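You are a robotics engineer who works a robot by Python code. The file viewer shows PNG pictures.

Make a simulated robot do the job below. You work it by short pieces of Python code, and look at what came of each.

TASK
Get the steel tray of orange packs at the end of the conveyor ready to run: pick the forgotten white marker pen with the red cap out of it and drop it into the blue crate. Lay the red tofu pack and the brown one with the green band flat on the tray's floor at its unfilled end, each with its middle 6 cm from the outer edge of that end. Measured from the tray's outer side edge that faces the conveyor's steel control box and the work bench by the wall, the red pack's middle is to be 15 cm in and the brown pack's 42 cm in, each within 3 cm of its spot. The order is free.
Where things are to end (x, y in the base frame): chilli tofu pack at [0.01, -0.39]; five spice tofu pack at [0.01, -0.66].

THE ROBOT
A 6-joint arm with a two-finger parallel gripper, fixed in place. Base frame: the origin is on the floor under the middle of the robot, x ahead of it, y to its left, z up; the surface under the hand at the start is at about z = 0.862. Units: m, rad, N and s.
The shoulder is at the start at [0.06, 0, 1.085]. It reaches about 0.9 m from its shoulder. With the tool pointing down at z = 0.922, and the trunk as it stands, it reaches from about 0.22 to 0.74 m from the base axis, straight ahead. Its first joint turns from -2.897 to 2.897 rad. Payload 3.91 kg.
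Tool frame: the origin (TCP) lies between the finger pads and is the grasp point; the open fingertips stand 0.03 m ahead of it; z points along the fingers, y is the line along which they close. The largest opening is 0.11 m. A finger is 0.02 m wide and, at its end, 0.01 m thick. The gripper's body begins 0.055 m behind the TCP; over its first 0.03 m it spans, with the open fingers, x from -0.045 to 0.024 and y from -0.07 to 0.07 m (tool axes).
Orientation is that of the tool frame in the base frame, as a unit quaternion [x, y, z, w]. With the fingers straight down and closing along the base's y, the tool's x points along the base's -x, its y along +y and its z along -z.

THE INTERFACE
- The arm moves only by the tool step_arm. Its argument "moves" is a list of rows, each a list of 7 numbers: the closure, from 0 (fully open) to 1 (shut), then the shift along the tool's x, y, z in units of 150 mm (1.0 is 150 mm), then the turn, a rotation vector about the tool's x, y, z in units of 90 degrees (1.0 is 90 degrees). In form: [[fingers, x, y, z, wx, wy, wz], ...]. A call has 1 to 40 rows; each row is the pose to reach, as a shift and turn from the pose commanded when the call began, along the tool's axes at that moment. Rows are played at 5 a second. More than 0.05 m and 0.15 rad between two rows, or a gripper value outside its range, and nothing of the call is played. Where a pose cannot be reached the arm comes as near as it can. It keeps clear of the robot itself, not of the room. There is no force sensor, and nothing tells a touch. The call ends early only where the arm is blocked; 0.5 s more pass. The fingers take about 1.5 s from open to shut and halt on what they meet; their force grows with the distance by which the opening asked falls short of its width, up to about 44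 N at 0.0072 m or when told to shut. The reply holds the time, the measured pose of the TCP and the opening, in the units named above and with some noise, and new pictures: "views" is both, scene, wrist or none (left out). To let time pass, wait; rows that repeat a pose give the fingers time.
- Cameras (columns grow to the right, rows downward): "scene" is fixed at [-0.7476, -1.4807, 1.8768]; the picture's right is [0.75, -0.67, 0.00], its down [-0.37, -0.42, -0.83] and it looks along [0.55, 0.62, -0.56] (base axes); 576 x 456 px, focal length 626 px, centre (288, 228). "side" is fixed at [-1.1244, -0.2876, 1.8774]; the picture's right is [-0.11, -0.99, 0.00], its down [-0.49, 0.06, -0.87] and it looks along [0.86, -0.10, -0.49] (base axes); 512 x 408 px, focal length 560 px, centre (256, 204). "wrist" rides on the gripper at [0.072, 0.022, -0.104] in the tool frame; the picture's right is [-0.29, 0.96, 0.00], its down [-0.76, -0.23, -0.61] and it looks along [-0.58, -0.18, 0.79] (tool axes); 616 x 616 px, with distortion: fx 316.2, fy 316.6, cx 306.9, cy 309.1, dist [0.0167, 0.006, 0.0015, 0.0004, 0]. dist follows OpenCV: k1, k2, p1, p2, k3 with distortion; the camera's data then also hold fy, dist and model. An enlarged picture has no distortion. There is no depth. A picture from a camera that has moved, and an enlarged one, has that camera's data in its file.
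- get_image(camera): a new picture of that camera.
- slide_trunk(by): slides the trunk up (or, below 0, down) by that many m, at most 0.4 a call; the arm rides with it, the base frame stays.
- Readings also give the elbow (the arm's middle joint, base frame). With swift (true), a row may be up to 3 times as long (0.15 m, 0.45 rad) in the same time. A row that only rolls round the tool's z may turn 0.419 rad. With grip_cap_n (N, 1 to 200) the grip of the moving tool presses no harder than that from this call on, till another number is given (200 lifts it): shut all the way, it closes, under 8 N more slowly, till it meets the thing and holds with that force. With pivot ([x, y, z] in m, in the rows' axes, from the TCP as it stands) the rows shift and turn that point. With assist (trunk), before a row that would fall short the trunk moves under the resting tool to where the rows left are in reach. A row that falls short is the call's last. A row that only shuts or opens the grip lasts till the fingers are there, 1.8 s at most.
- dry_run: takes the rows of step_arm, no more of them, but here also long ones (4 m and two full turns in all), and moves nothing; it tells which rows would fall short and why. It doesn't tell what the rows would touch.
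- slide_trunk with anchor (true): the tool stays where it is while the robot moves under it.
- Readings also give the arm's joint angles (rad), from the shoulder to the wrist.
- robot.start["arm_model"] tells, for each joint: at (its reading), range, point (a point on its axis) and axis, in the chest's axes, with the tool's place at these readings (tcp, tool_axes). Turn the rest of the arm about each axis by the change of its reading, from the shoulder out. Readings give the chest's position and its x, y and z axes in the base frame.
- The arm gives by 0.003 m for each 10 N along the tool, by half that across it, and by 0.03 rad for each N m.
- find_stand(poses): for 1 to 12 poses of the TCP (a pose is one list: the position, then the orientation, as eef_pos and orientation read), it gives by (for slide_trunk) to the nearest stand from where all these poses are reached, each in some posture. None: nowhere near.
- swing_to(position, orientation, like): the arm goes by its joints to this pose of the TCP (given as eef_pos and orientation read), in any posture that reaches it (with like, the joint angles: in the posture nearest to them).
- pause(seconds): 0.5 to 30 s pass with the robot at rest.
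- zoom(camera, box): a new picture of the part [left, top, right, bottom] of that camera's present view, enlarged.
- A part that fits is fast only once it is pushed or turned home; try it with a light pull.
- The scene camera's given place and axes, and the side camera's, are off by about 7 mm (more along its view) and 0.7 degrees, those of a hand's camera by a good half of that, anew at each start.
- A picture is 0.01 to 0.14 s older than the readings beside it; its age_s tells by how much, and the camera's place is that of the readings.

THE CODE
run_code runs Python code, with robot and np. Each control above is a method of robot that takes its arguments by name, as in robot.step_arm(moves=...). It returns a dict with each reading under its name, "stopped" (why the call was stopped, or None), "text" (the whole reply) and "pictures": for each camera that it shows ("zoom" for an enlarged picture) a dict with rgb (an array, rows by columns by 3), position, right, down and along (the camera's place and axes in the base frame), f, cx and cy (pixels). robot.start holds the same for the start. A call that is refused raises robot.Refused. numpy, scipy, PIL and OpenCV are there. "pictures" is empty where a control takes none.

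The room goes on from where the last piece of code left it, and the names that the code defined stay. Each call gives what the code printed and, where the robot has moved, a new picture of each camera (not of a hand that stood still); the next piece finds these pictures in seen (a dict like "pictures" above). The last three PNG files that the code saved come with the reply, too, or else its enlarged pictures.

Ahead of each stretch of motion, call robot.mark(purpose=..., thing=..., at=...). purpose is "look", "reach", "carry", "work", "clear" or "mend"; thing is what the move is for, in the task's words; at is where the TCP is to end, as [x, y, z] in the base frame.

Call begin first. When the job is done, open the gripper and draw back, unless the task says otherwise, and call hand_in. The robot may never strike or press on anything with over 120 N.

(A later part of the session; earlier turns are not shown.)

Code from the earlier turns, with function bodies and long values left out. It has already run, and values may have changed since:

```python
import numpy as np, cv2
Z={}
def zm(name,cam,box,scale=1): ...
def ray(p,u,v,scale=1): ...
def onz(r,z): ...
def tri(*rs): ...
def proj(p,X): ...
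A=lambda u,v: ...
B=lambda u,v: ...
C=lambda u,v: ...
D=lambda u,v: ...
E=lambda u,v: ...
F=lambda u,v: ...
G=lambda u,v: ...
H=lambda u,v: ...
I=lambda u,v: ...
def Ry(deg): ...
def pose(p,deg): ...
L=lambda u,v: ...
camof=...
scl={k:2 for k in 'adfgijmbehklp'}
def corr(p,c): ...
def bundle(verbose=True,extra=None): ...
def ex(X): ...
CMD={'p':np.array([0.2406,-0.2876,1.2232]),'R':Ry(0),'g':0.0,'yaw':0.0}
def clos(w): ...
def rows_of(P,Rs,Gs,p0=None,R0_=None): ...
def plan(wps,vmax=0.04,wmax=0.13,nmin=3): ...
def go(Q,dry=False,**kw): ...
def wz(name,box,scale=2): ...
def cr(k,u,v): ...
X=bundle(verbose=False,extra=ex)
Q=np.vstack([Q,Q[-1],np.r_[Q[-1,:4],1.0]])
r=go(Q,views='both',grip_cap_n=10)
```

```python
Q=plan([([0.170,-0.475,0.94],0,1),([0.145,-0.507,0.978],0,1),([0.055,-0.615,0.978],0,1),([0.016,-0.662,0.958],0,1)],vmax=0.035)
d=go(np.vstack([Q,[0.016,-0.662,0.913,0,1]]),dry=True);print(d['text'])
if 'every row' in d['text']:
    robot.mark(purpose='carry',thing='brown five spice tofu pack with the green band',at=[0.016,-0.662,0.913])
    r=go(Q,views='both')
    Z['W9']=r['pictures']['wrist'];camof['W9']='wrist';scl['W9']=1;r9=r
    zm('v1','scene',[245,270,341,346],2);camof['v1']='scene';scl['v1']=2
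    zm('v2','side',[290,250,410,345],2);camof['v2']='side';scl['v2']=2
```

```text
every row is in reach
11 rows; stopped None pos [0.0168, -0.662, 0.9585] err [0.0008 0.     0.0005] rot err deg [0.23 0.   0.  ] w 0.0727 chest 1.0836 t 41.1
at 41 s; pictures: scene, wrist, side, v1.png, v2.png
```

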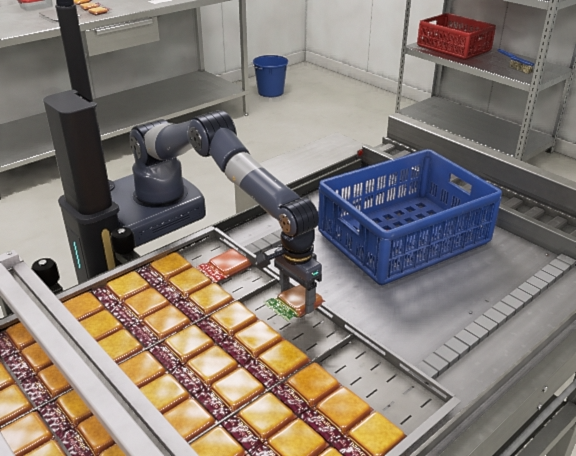

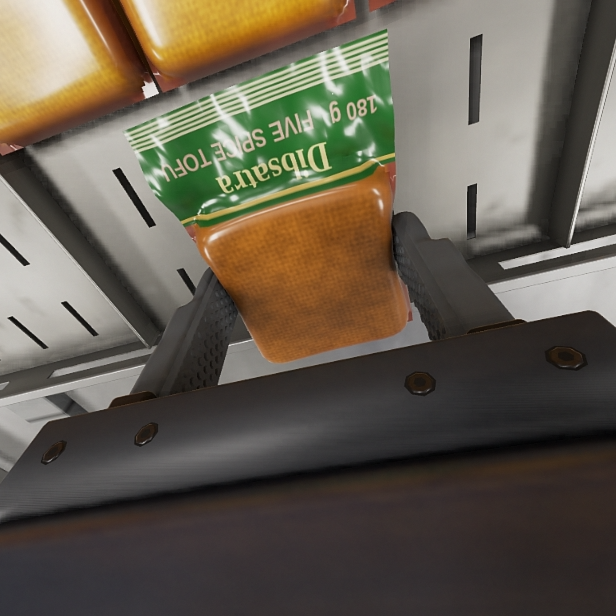

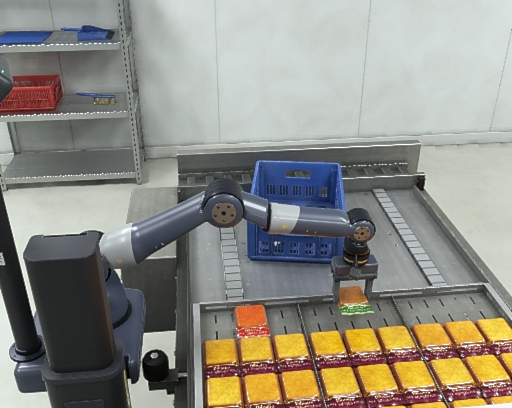

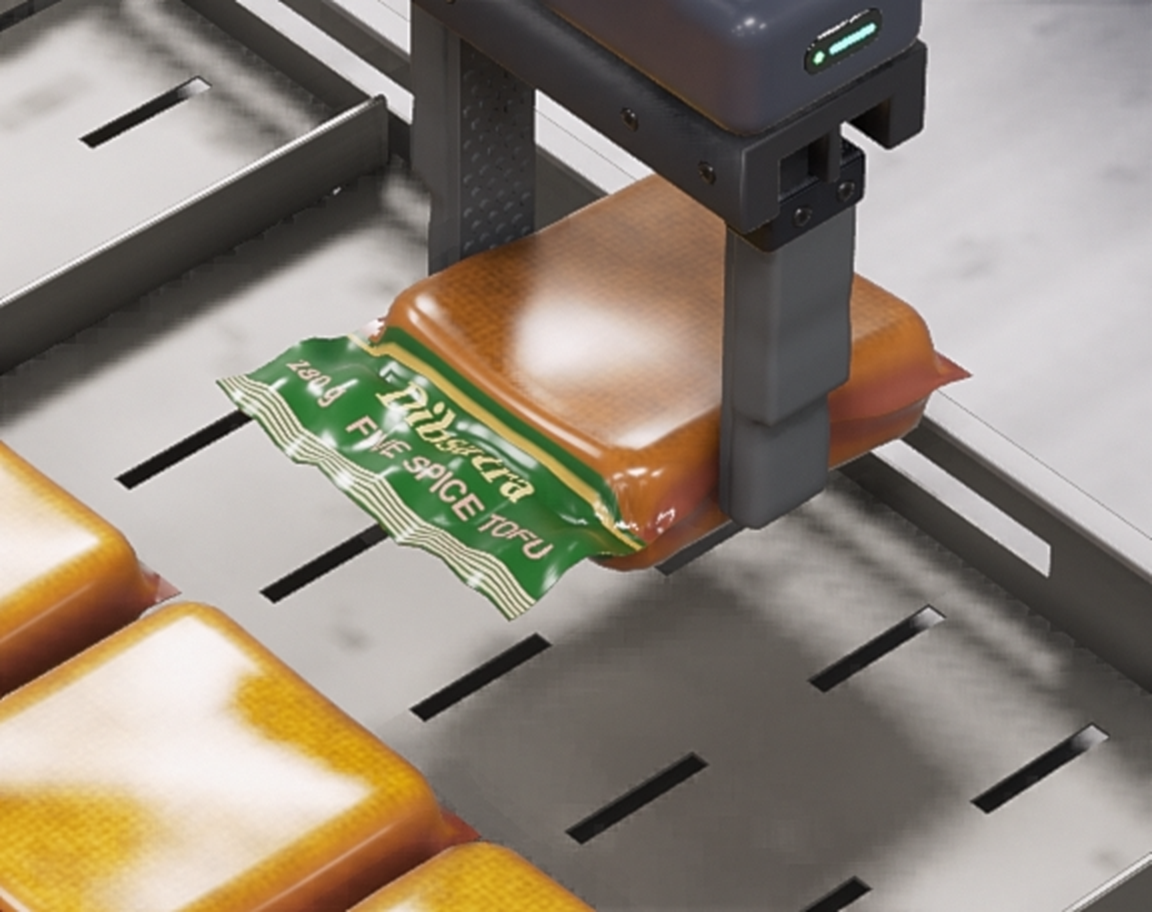

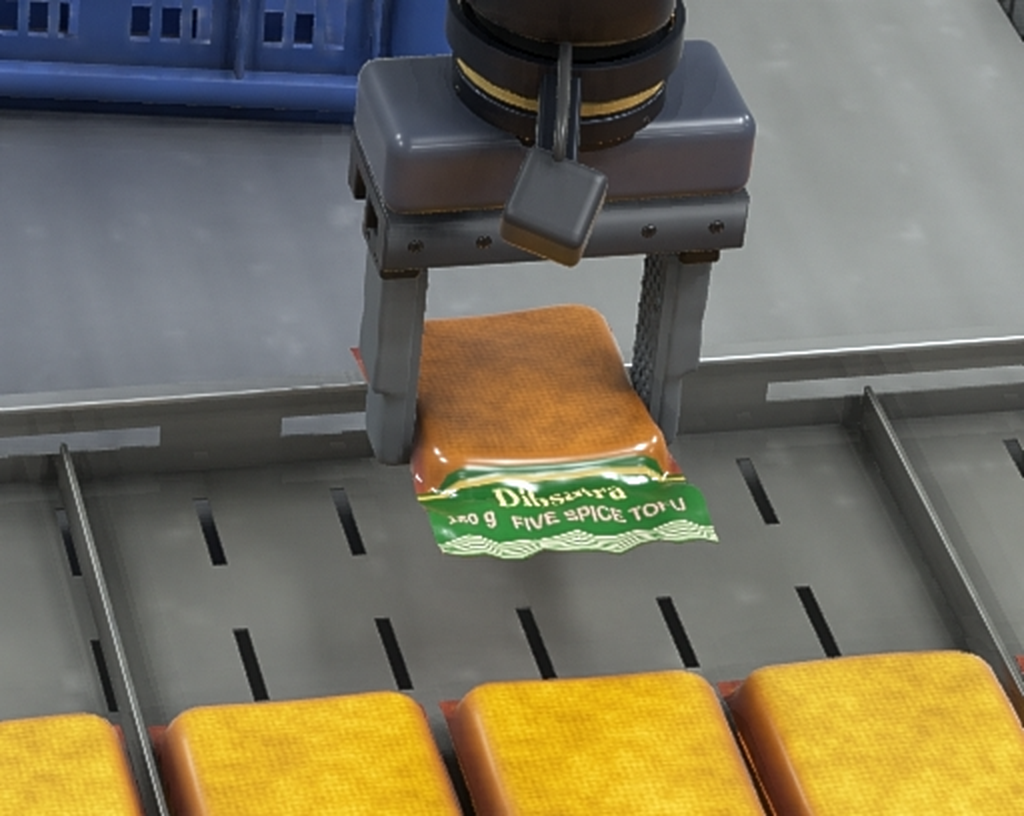

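```python
print('band +y',tri(cr('v1',216,382),cr('v2',443,552),cr('W9',387,29)))
print('band -y',tri(cr('v1',513,620),cr('v2',719,541),cr('W9',124,132)))
print('far +y',tri(cr('v2',351,349),cr('W9',412,319)))
print('far -y',onz(cr('v1',972,375),0.934))
print('or5 +y',tri(cr('v2',439,703),cr('W9',356,19)),'or5 -y',onz(cr('W9',162,93),0.891),'or6 -y',onz(cr('W9',2,155),0.891))
for uv in [(500,281),(600,256),(20,398),(120,374)]: print('wall top',onz(cr('W9',*uv),0.9103))
for uv in [(500,291),(600,267),(20,406),(120,383)]: print('wall top outer',onz(cr('W9',*uv),0.9103))
wz('w',[416,170,616,370],1)
```

```text
band +y (array([-0.0499, -0.6213,  0.9432]), [0.0006, 0.0009, 0.0005])
band -y (array([-0.0496, -0.7055,  0.9397]), [0.0006, 0.0007, 0.0002])
far +y (array([ 0.0692, -0.6212,  0.9268]), [0.0006, 0.0006])
far -y [ 0.0664 -0.7076  0.934 ]
or5 +y (array([-0.0564, -0.6221,  0.8911]), [0.0003, 0.0003]) or5 -y [-0.0576 -0.7066  0.891 ] or6 -y [-0.0569 -0.7918  0.891 ]
wall top [ 0.0701 -0.5706  0.9103]
wall top [ 0.0686 -0.5239  0.9103]
wall top [ 0.0756 -0.899   0.9103]
wall top [ 0.0749 -0.8154  0.9103]
wall top outer [ 0.0771 -0.5701  0.9103]
wall top outer [ 0.0758 -0.5223  0.9103]
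wall top outer [ 0.0832 -0.9065  0.9103]
wall top outer [ 0.083  -0.8214  0.9103]
at 41 s; pictures: w.png
```

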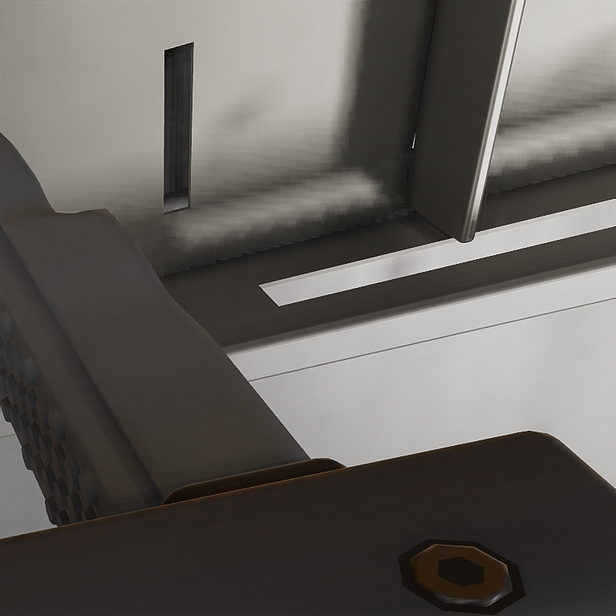

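```python
Q=plan([([0.0122,-0.662,0.943],0,1),([0.0122,-0.662,0.9135],0,1)],vmax=0.015)
r=go(Q,views='both')
zm('v1','scene',[245,280,341,356],2)
```

```text
6 rows; stopped None pos [0.0124, -0.6614, 0.9132] err [ 0.0002  0.0006 -0.0003] rot err deg [0.23 0.   0.  ] w 0.0727 chest 1.0837 t 42.6
at 43 s; pictures: scene, wrist, side, v1.png
```

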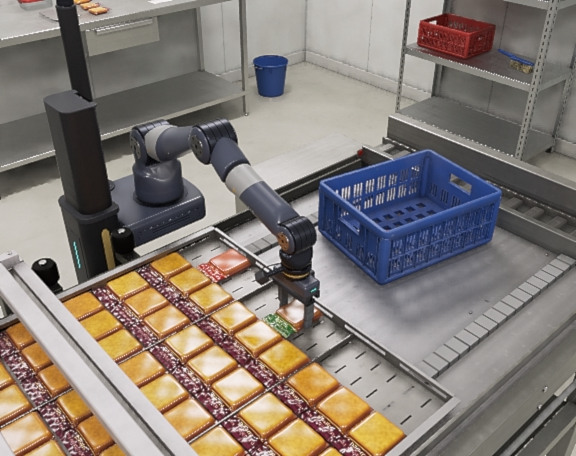

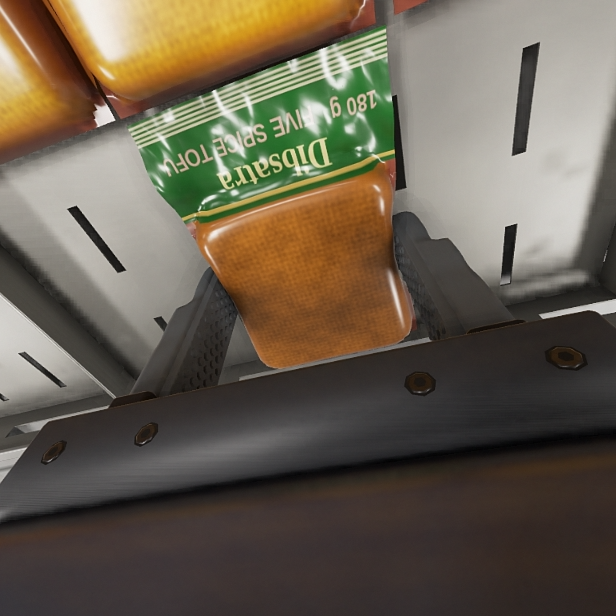

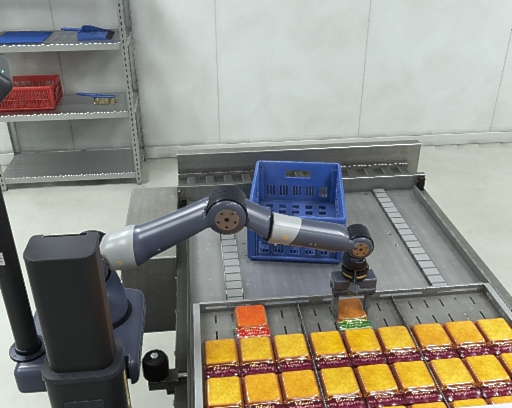

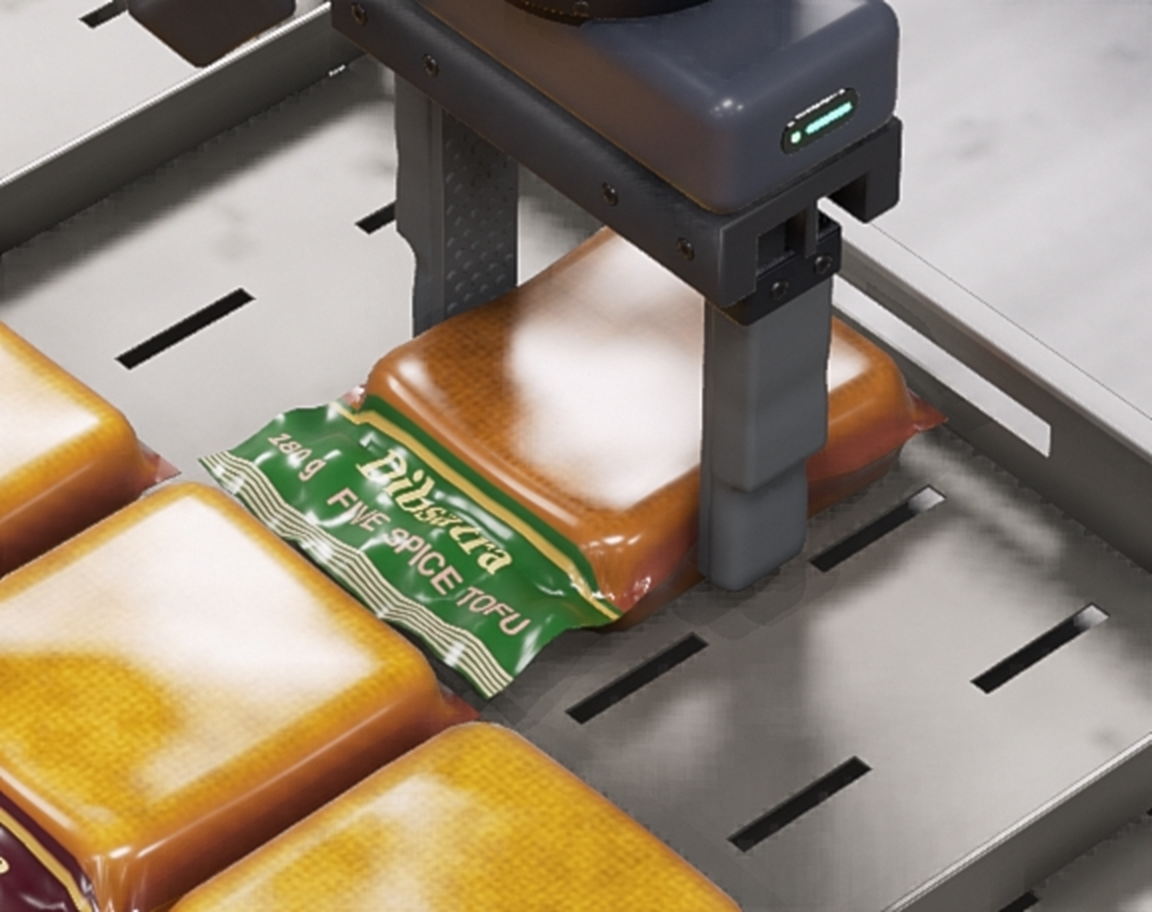

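```python
robot.mark(purpose='clear',thing='brown five spice tofu pack with the green band',at=[0.05,-0.54,1.10])
Q=np.vstack([np.r_[CMD['p'],0,0.0]])
r=go(Q,views='none')
Q=plan([([0.0124,-0.661,0.955],0,0),([0.022,-0.625,1.025],0,0),([0.05,-0.54,1.10],0,0)])
d=go(Q,dry=True);print(d['text'])
if 'every row' in d['text']:
    r=go(Q,views='both')
    zm('x1','scene',[185,220,345,346],2);camof['x1']='scene';scl['x1']=2
    zm('x2','side',[185,215,395,380],2);camof['x2']='side';scl['x2']=2
```

```text
1 rows; stopped None pos [0.0128, -0.6607, 0.9136] err [0.0006 0.0013 0.0001] rot err deg [-0.11  0.23  0.  ] w 0.1097 chest 1.0836 t 43.6
every row is in reach
8 rows; stopped None pos [0.0504, -0.5392, 1.0998] err [ 0.0004  0.0008 -0.0002] rot err deg [-0.11  0.23  0.  ] w 0.1097 chest 1.0841 t 45.8
at 46 s; pictures: scene, wrist, side, x1.png, x2.png
```

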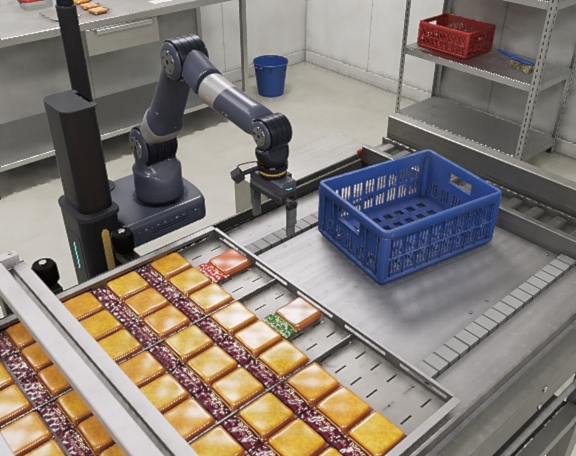

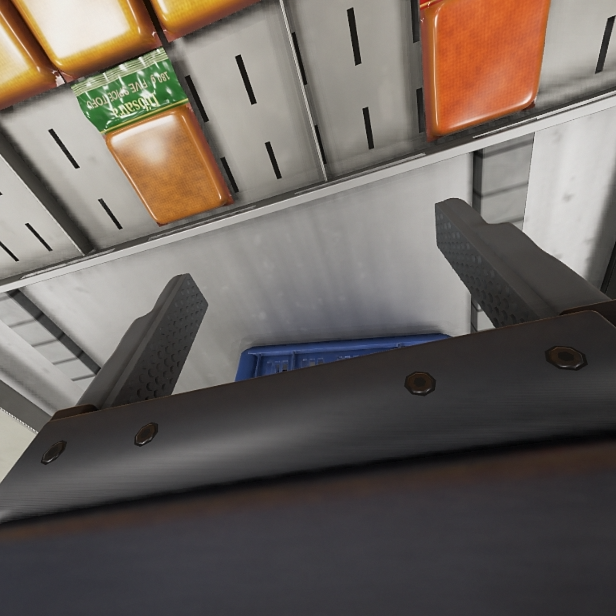

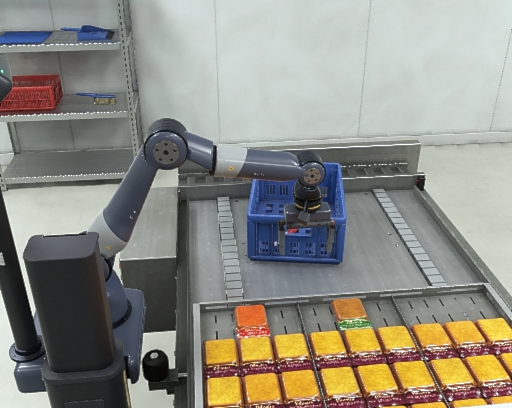

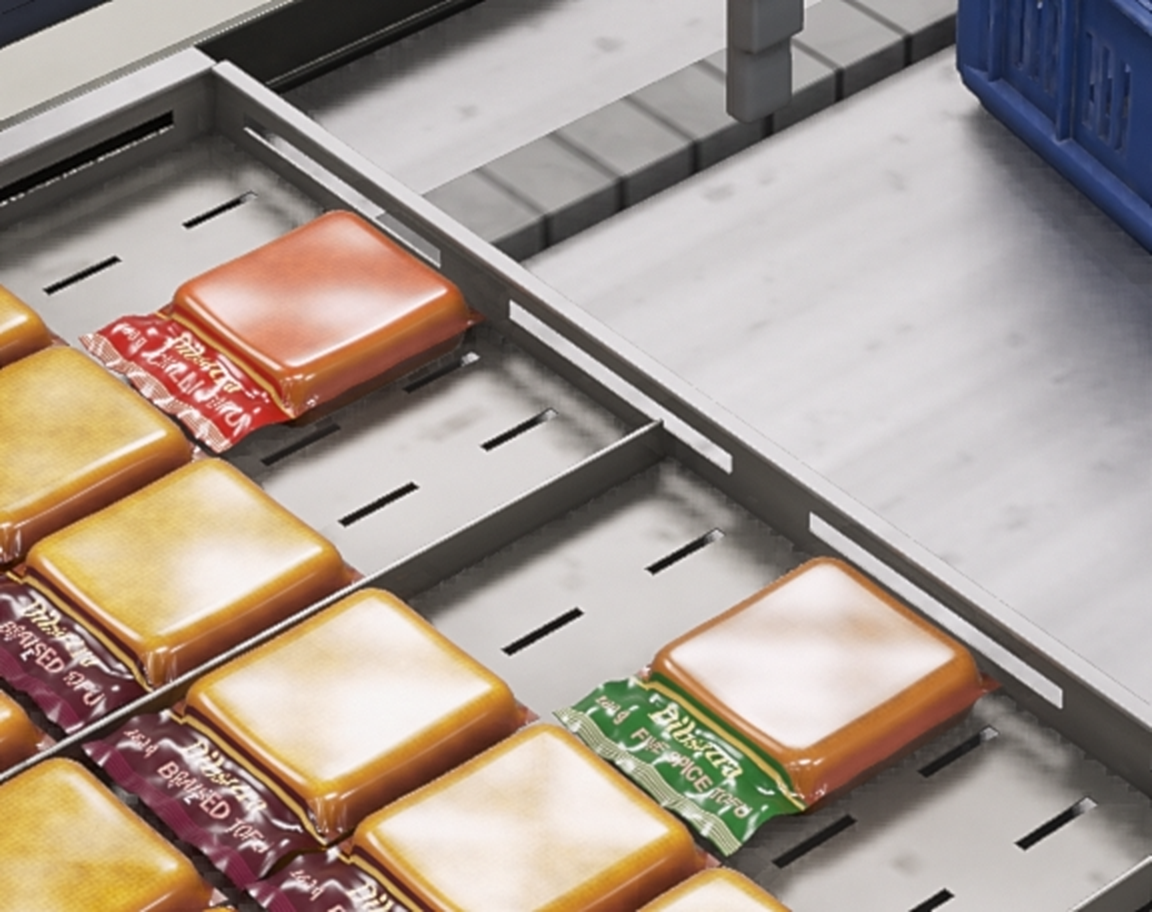

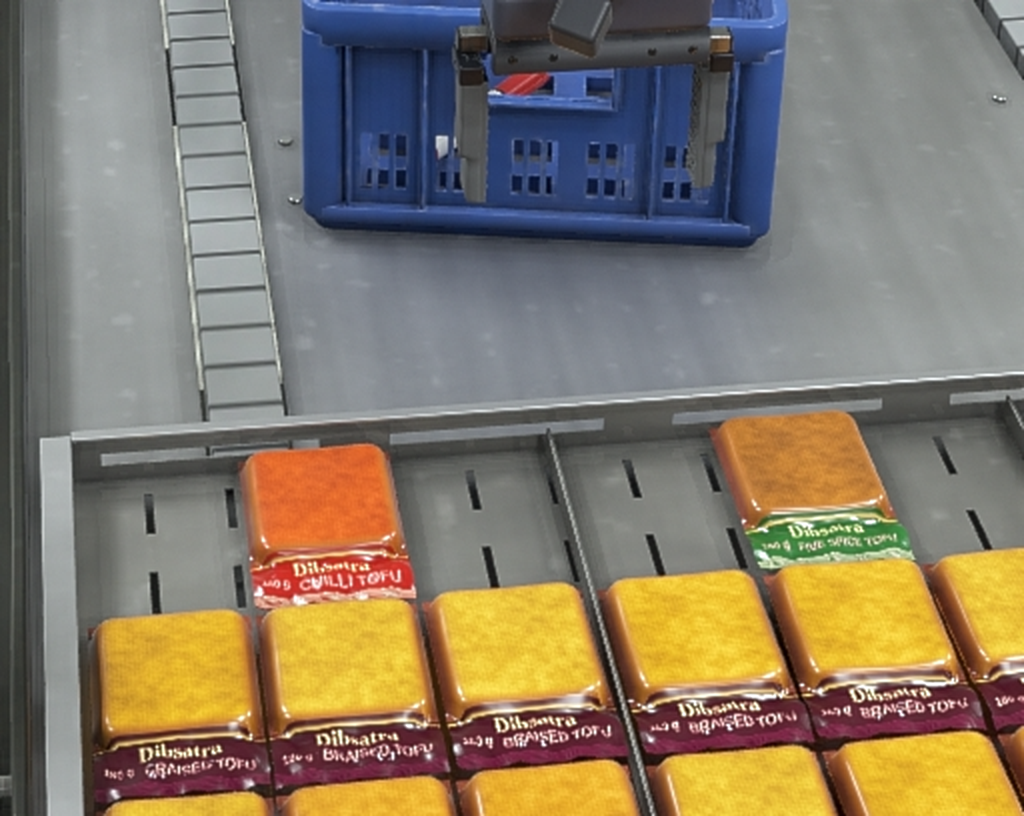

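```python
for nm,a,b in [('red',tri(cr('x1',79,340),cr('x2',256,606))[0],onz(cr('x1',487,318),0.891)),('brown',tri(cr('x1',553,714),cr('x2',759,568))[0],onz(cr('x1',997,684),0.891))]:
    m=(a+b)/2
    print(nm,a,b,'middle',m,'from end',round(0.078-m[0],3),'from side',round(X['tray_co'][1]-m[1],3))
print('tray corner now',tri(cr('x1',194,45),cr('x2',41,438)),X['tray_co'])
```

```text
red [-0.0545 -0.355   0.8945] [ 0.0657 -0.4381  0.891 ] middle [ 0.0056 -0.3965  0.8927] from end 0.072 from side 0.15
brown [-0.0538 -0.6204  0.8939] [ 0.065  -0.7029  0.891 ] middle [ 0.0056 -0.6616  0.8924] from end 0.072 from side 0.415
tray corner now (array([ 0.0756, -0.2461,  0.9101]), [0.0004, 0.0004]) [ 0.0747 -0.2462  0.91  ]
at 46 s; pictures: none, as the robot has not moved
```

Request:
hand_in()

```text
Handed in.
```

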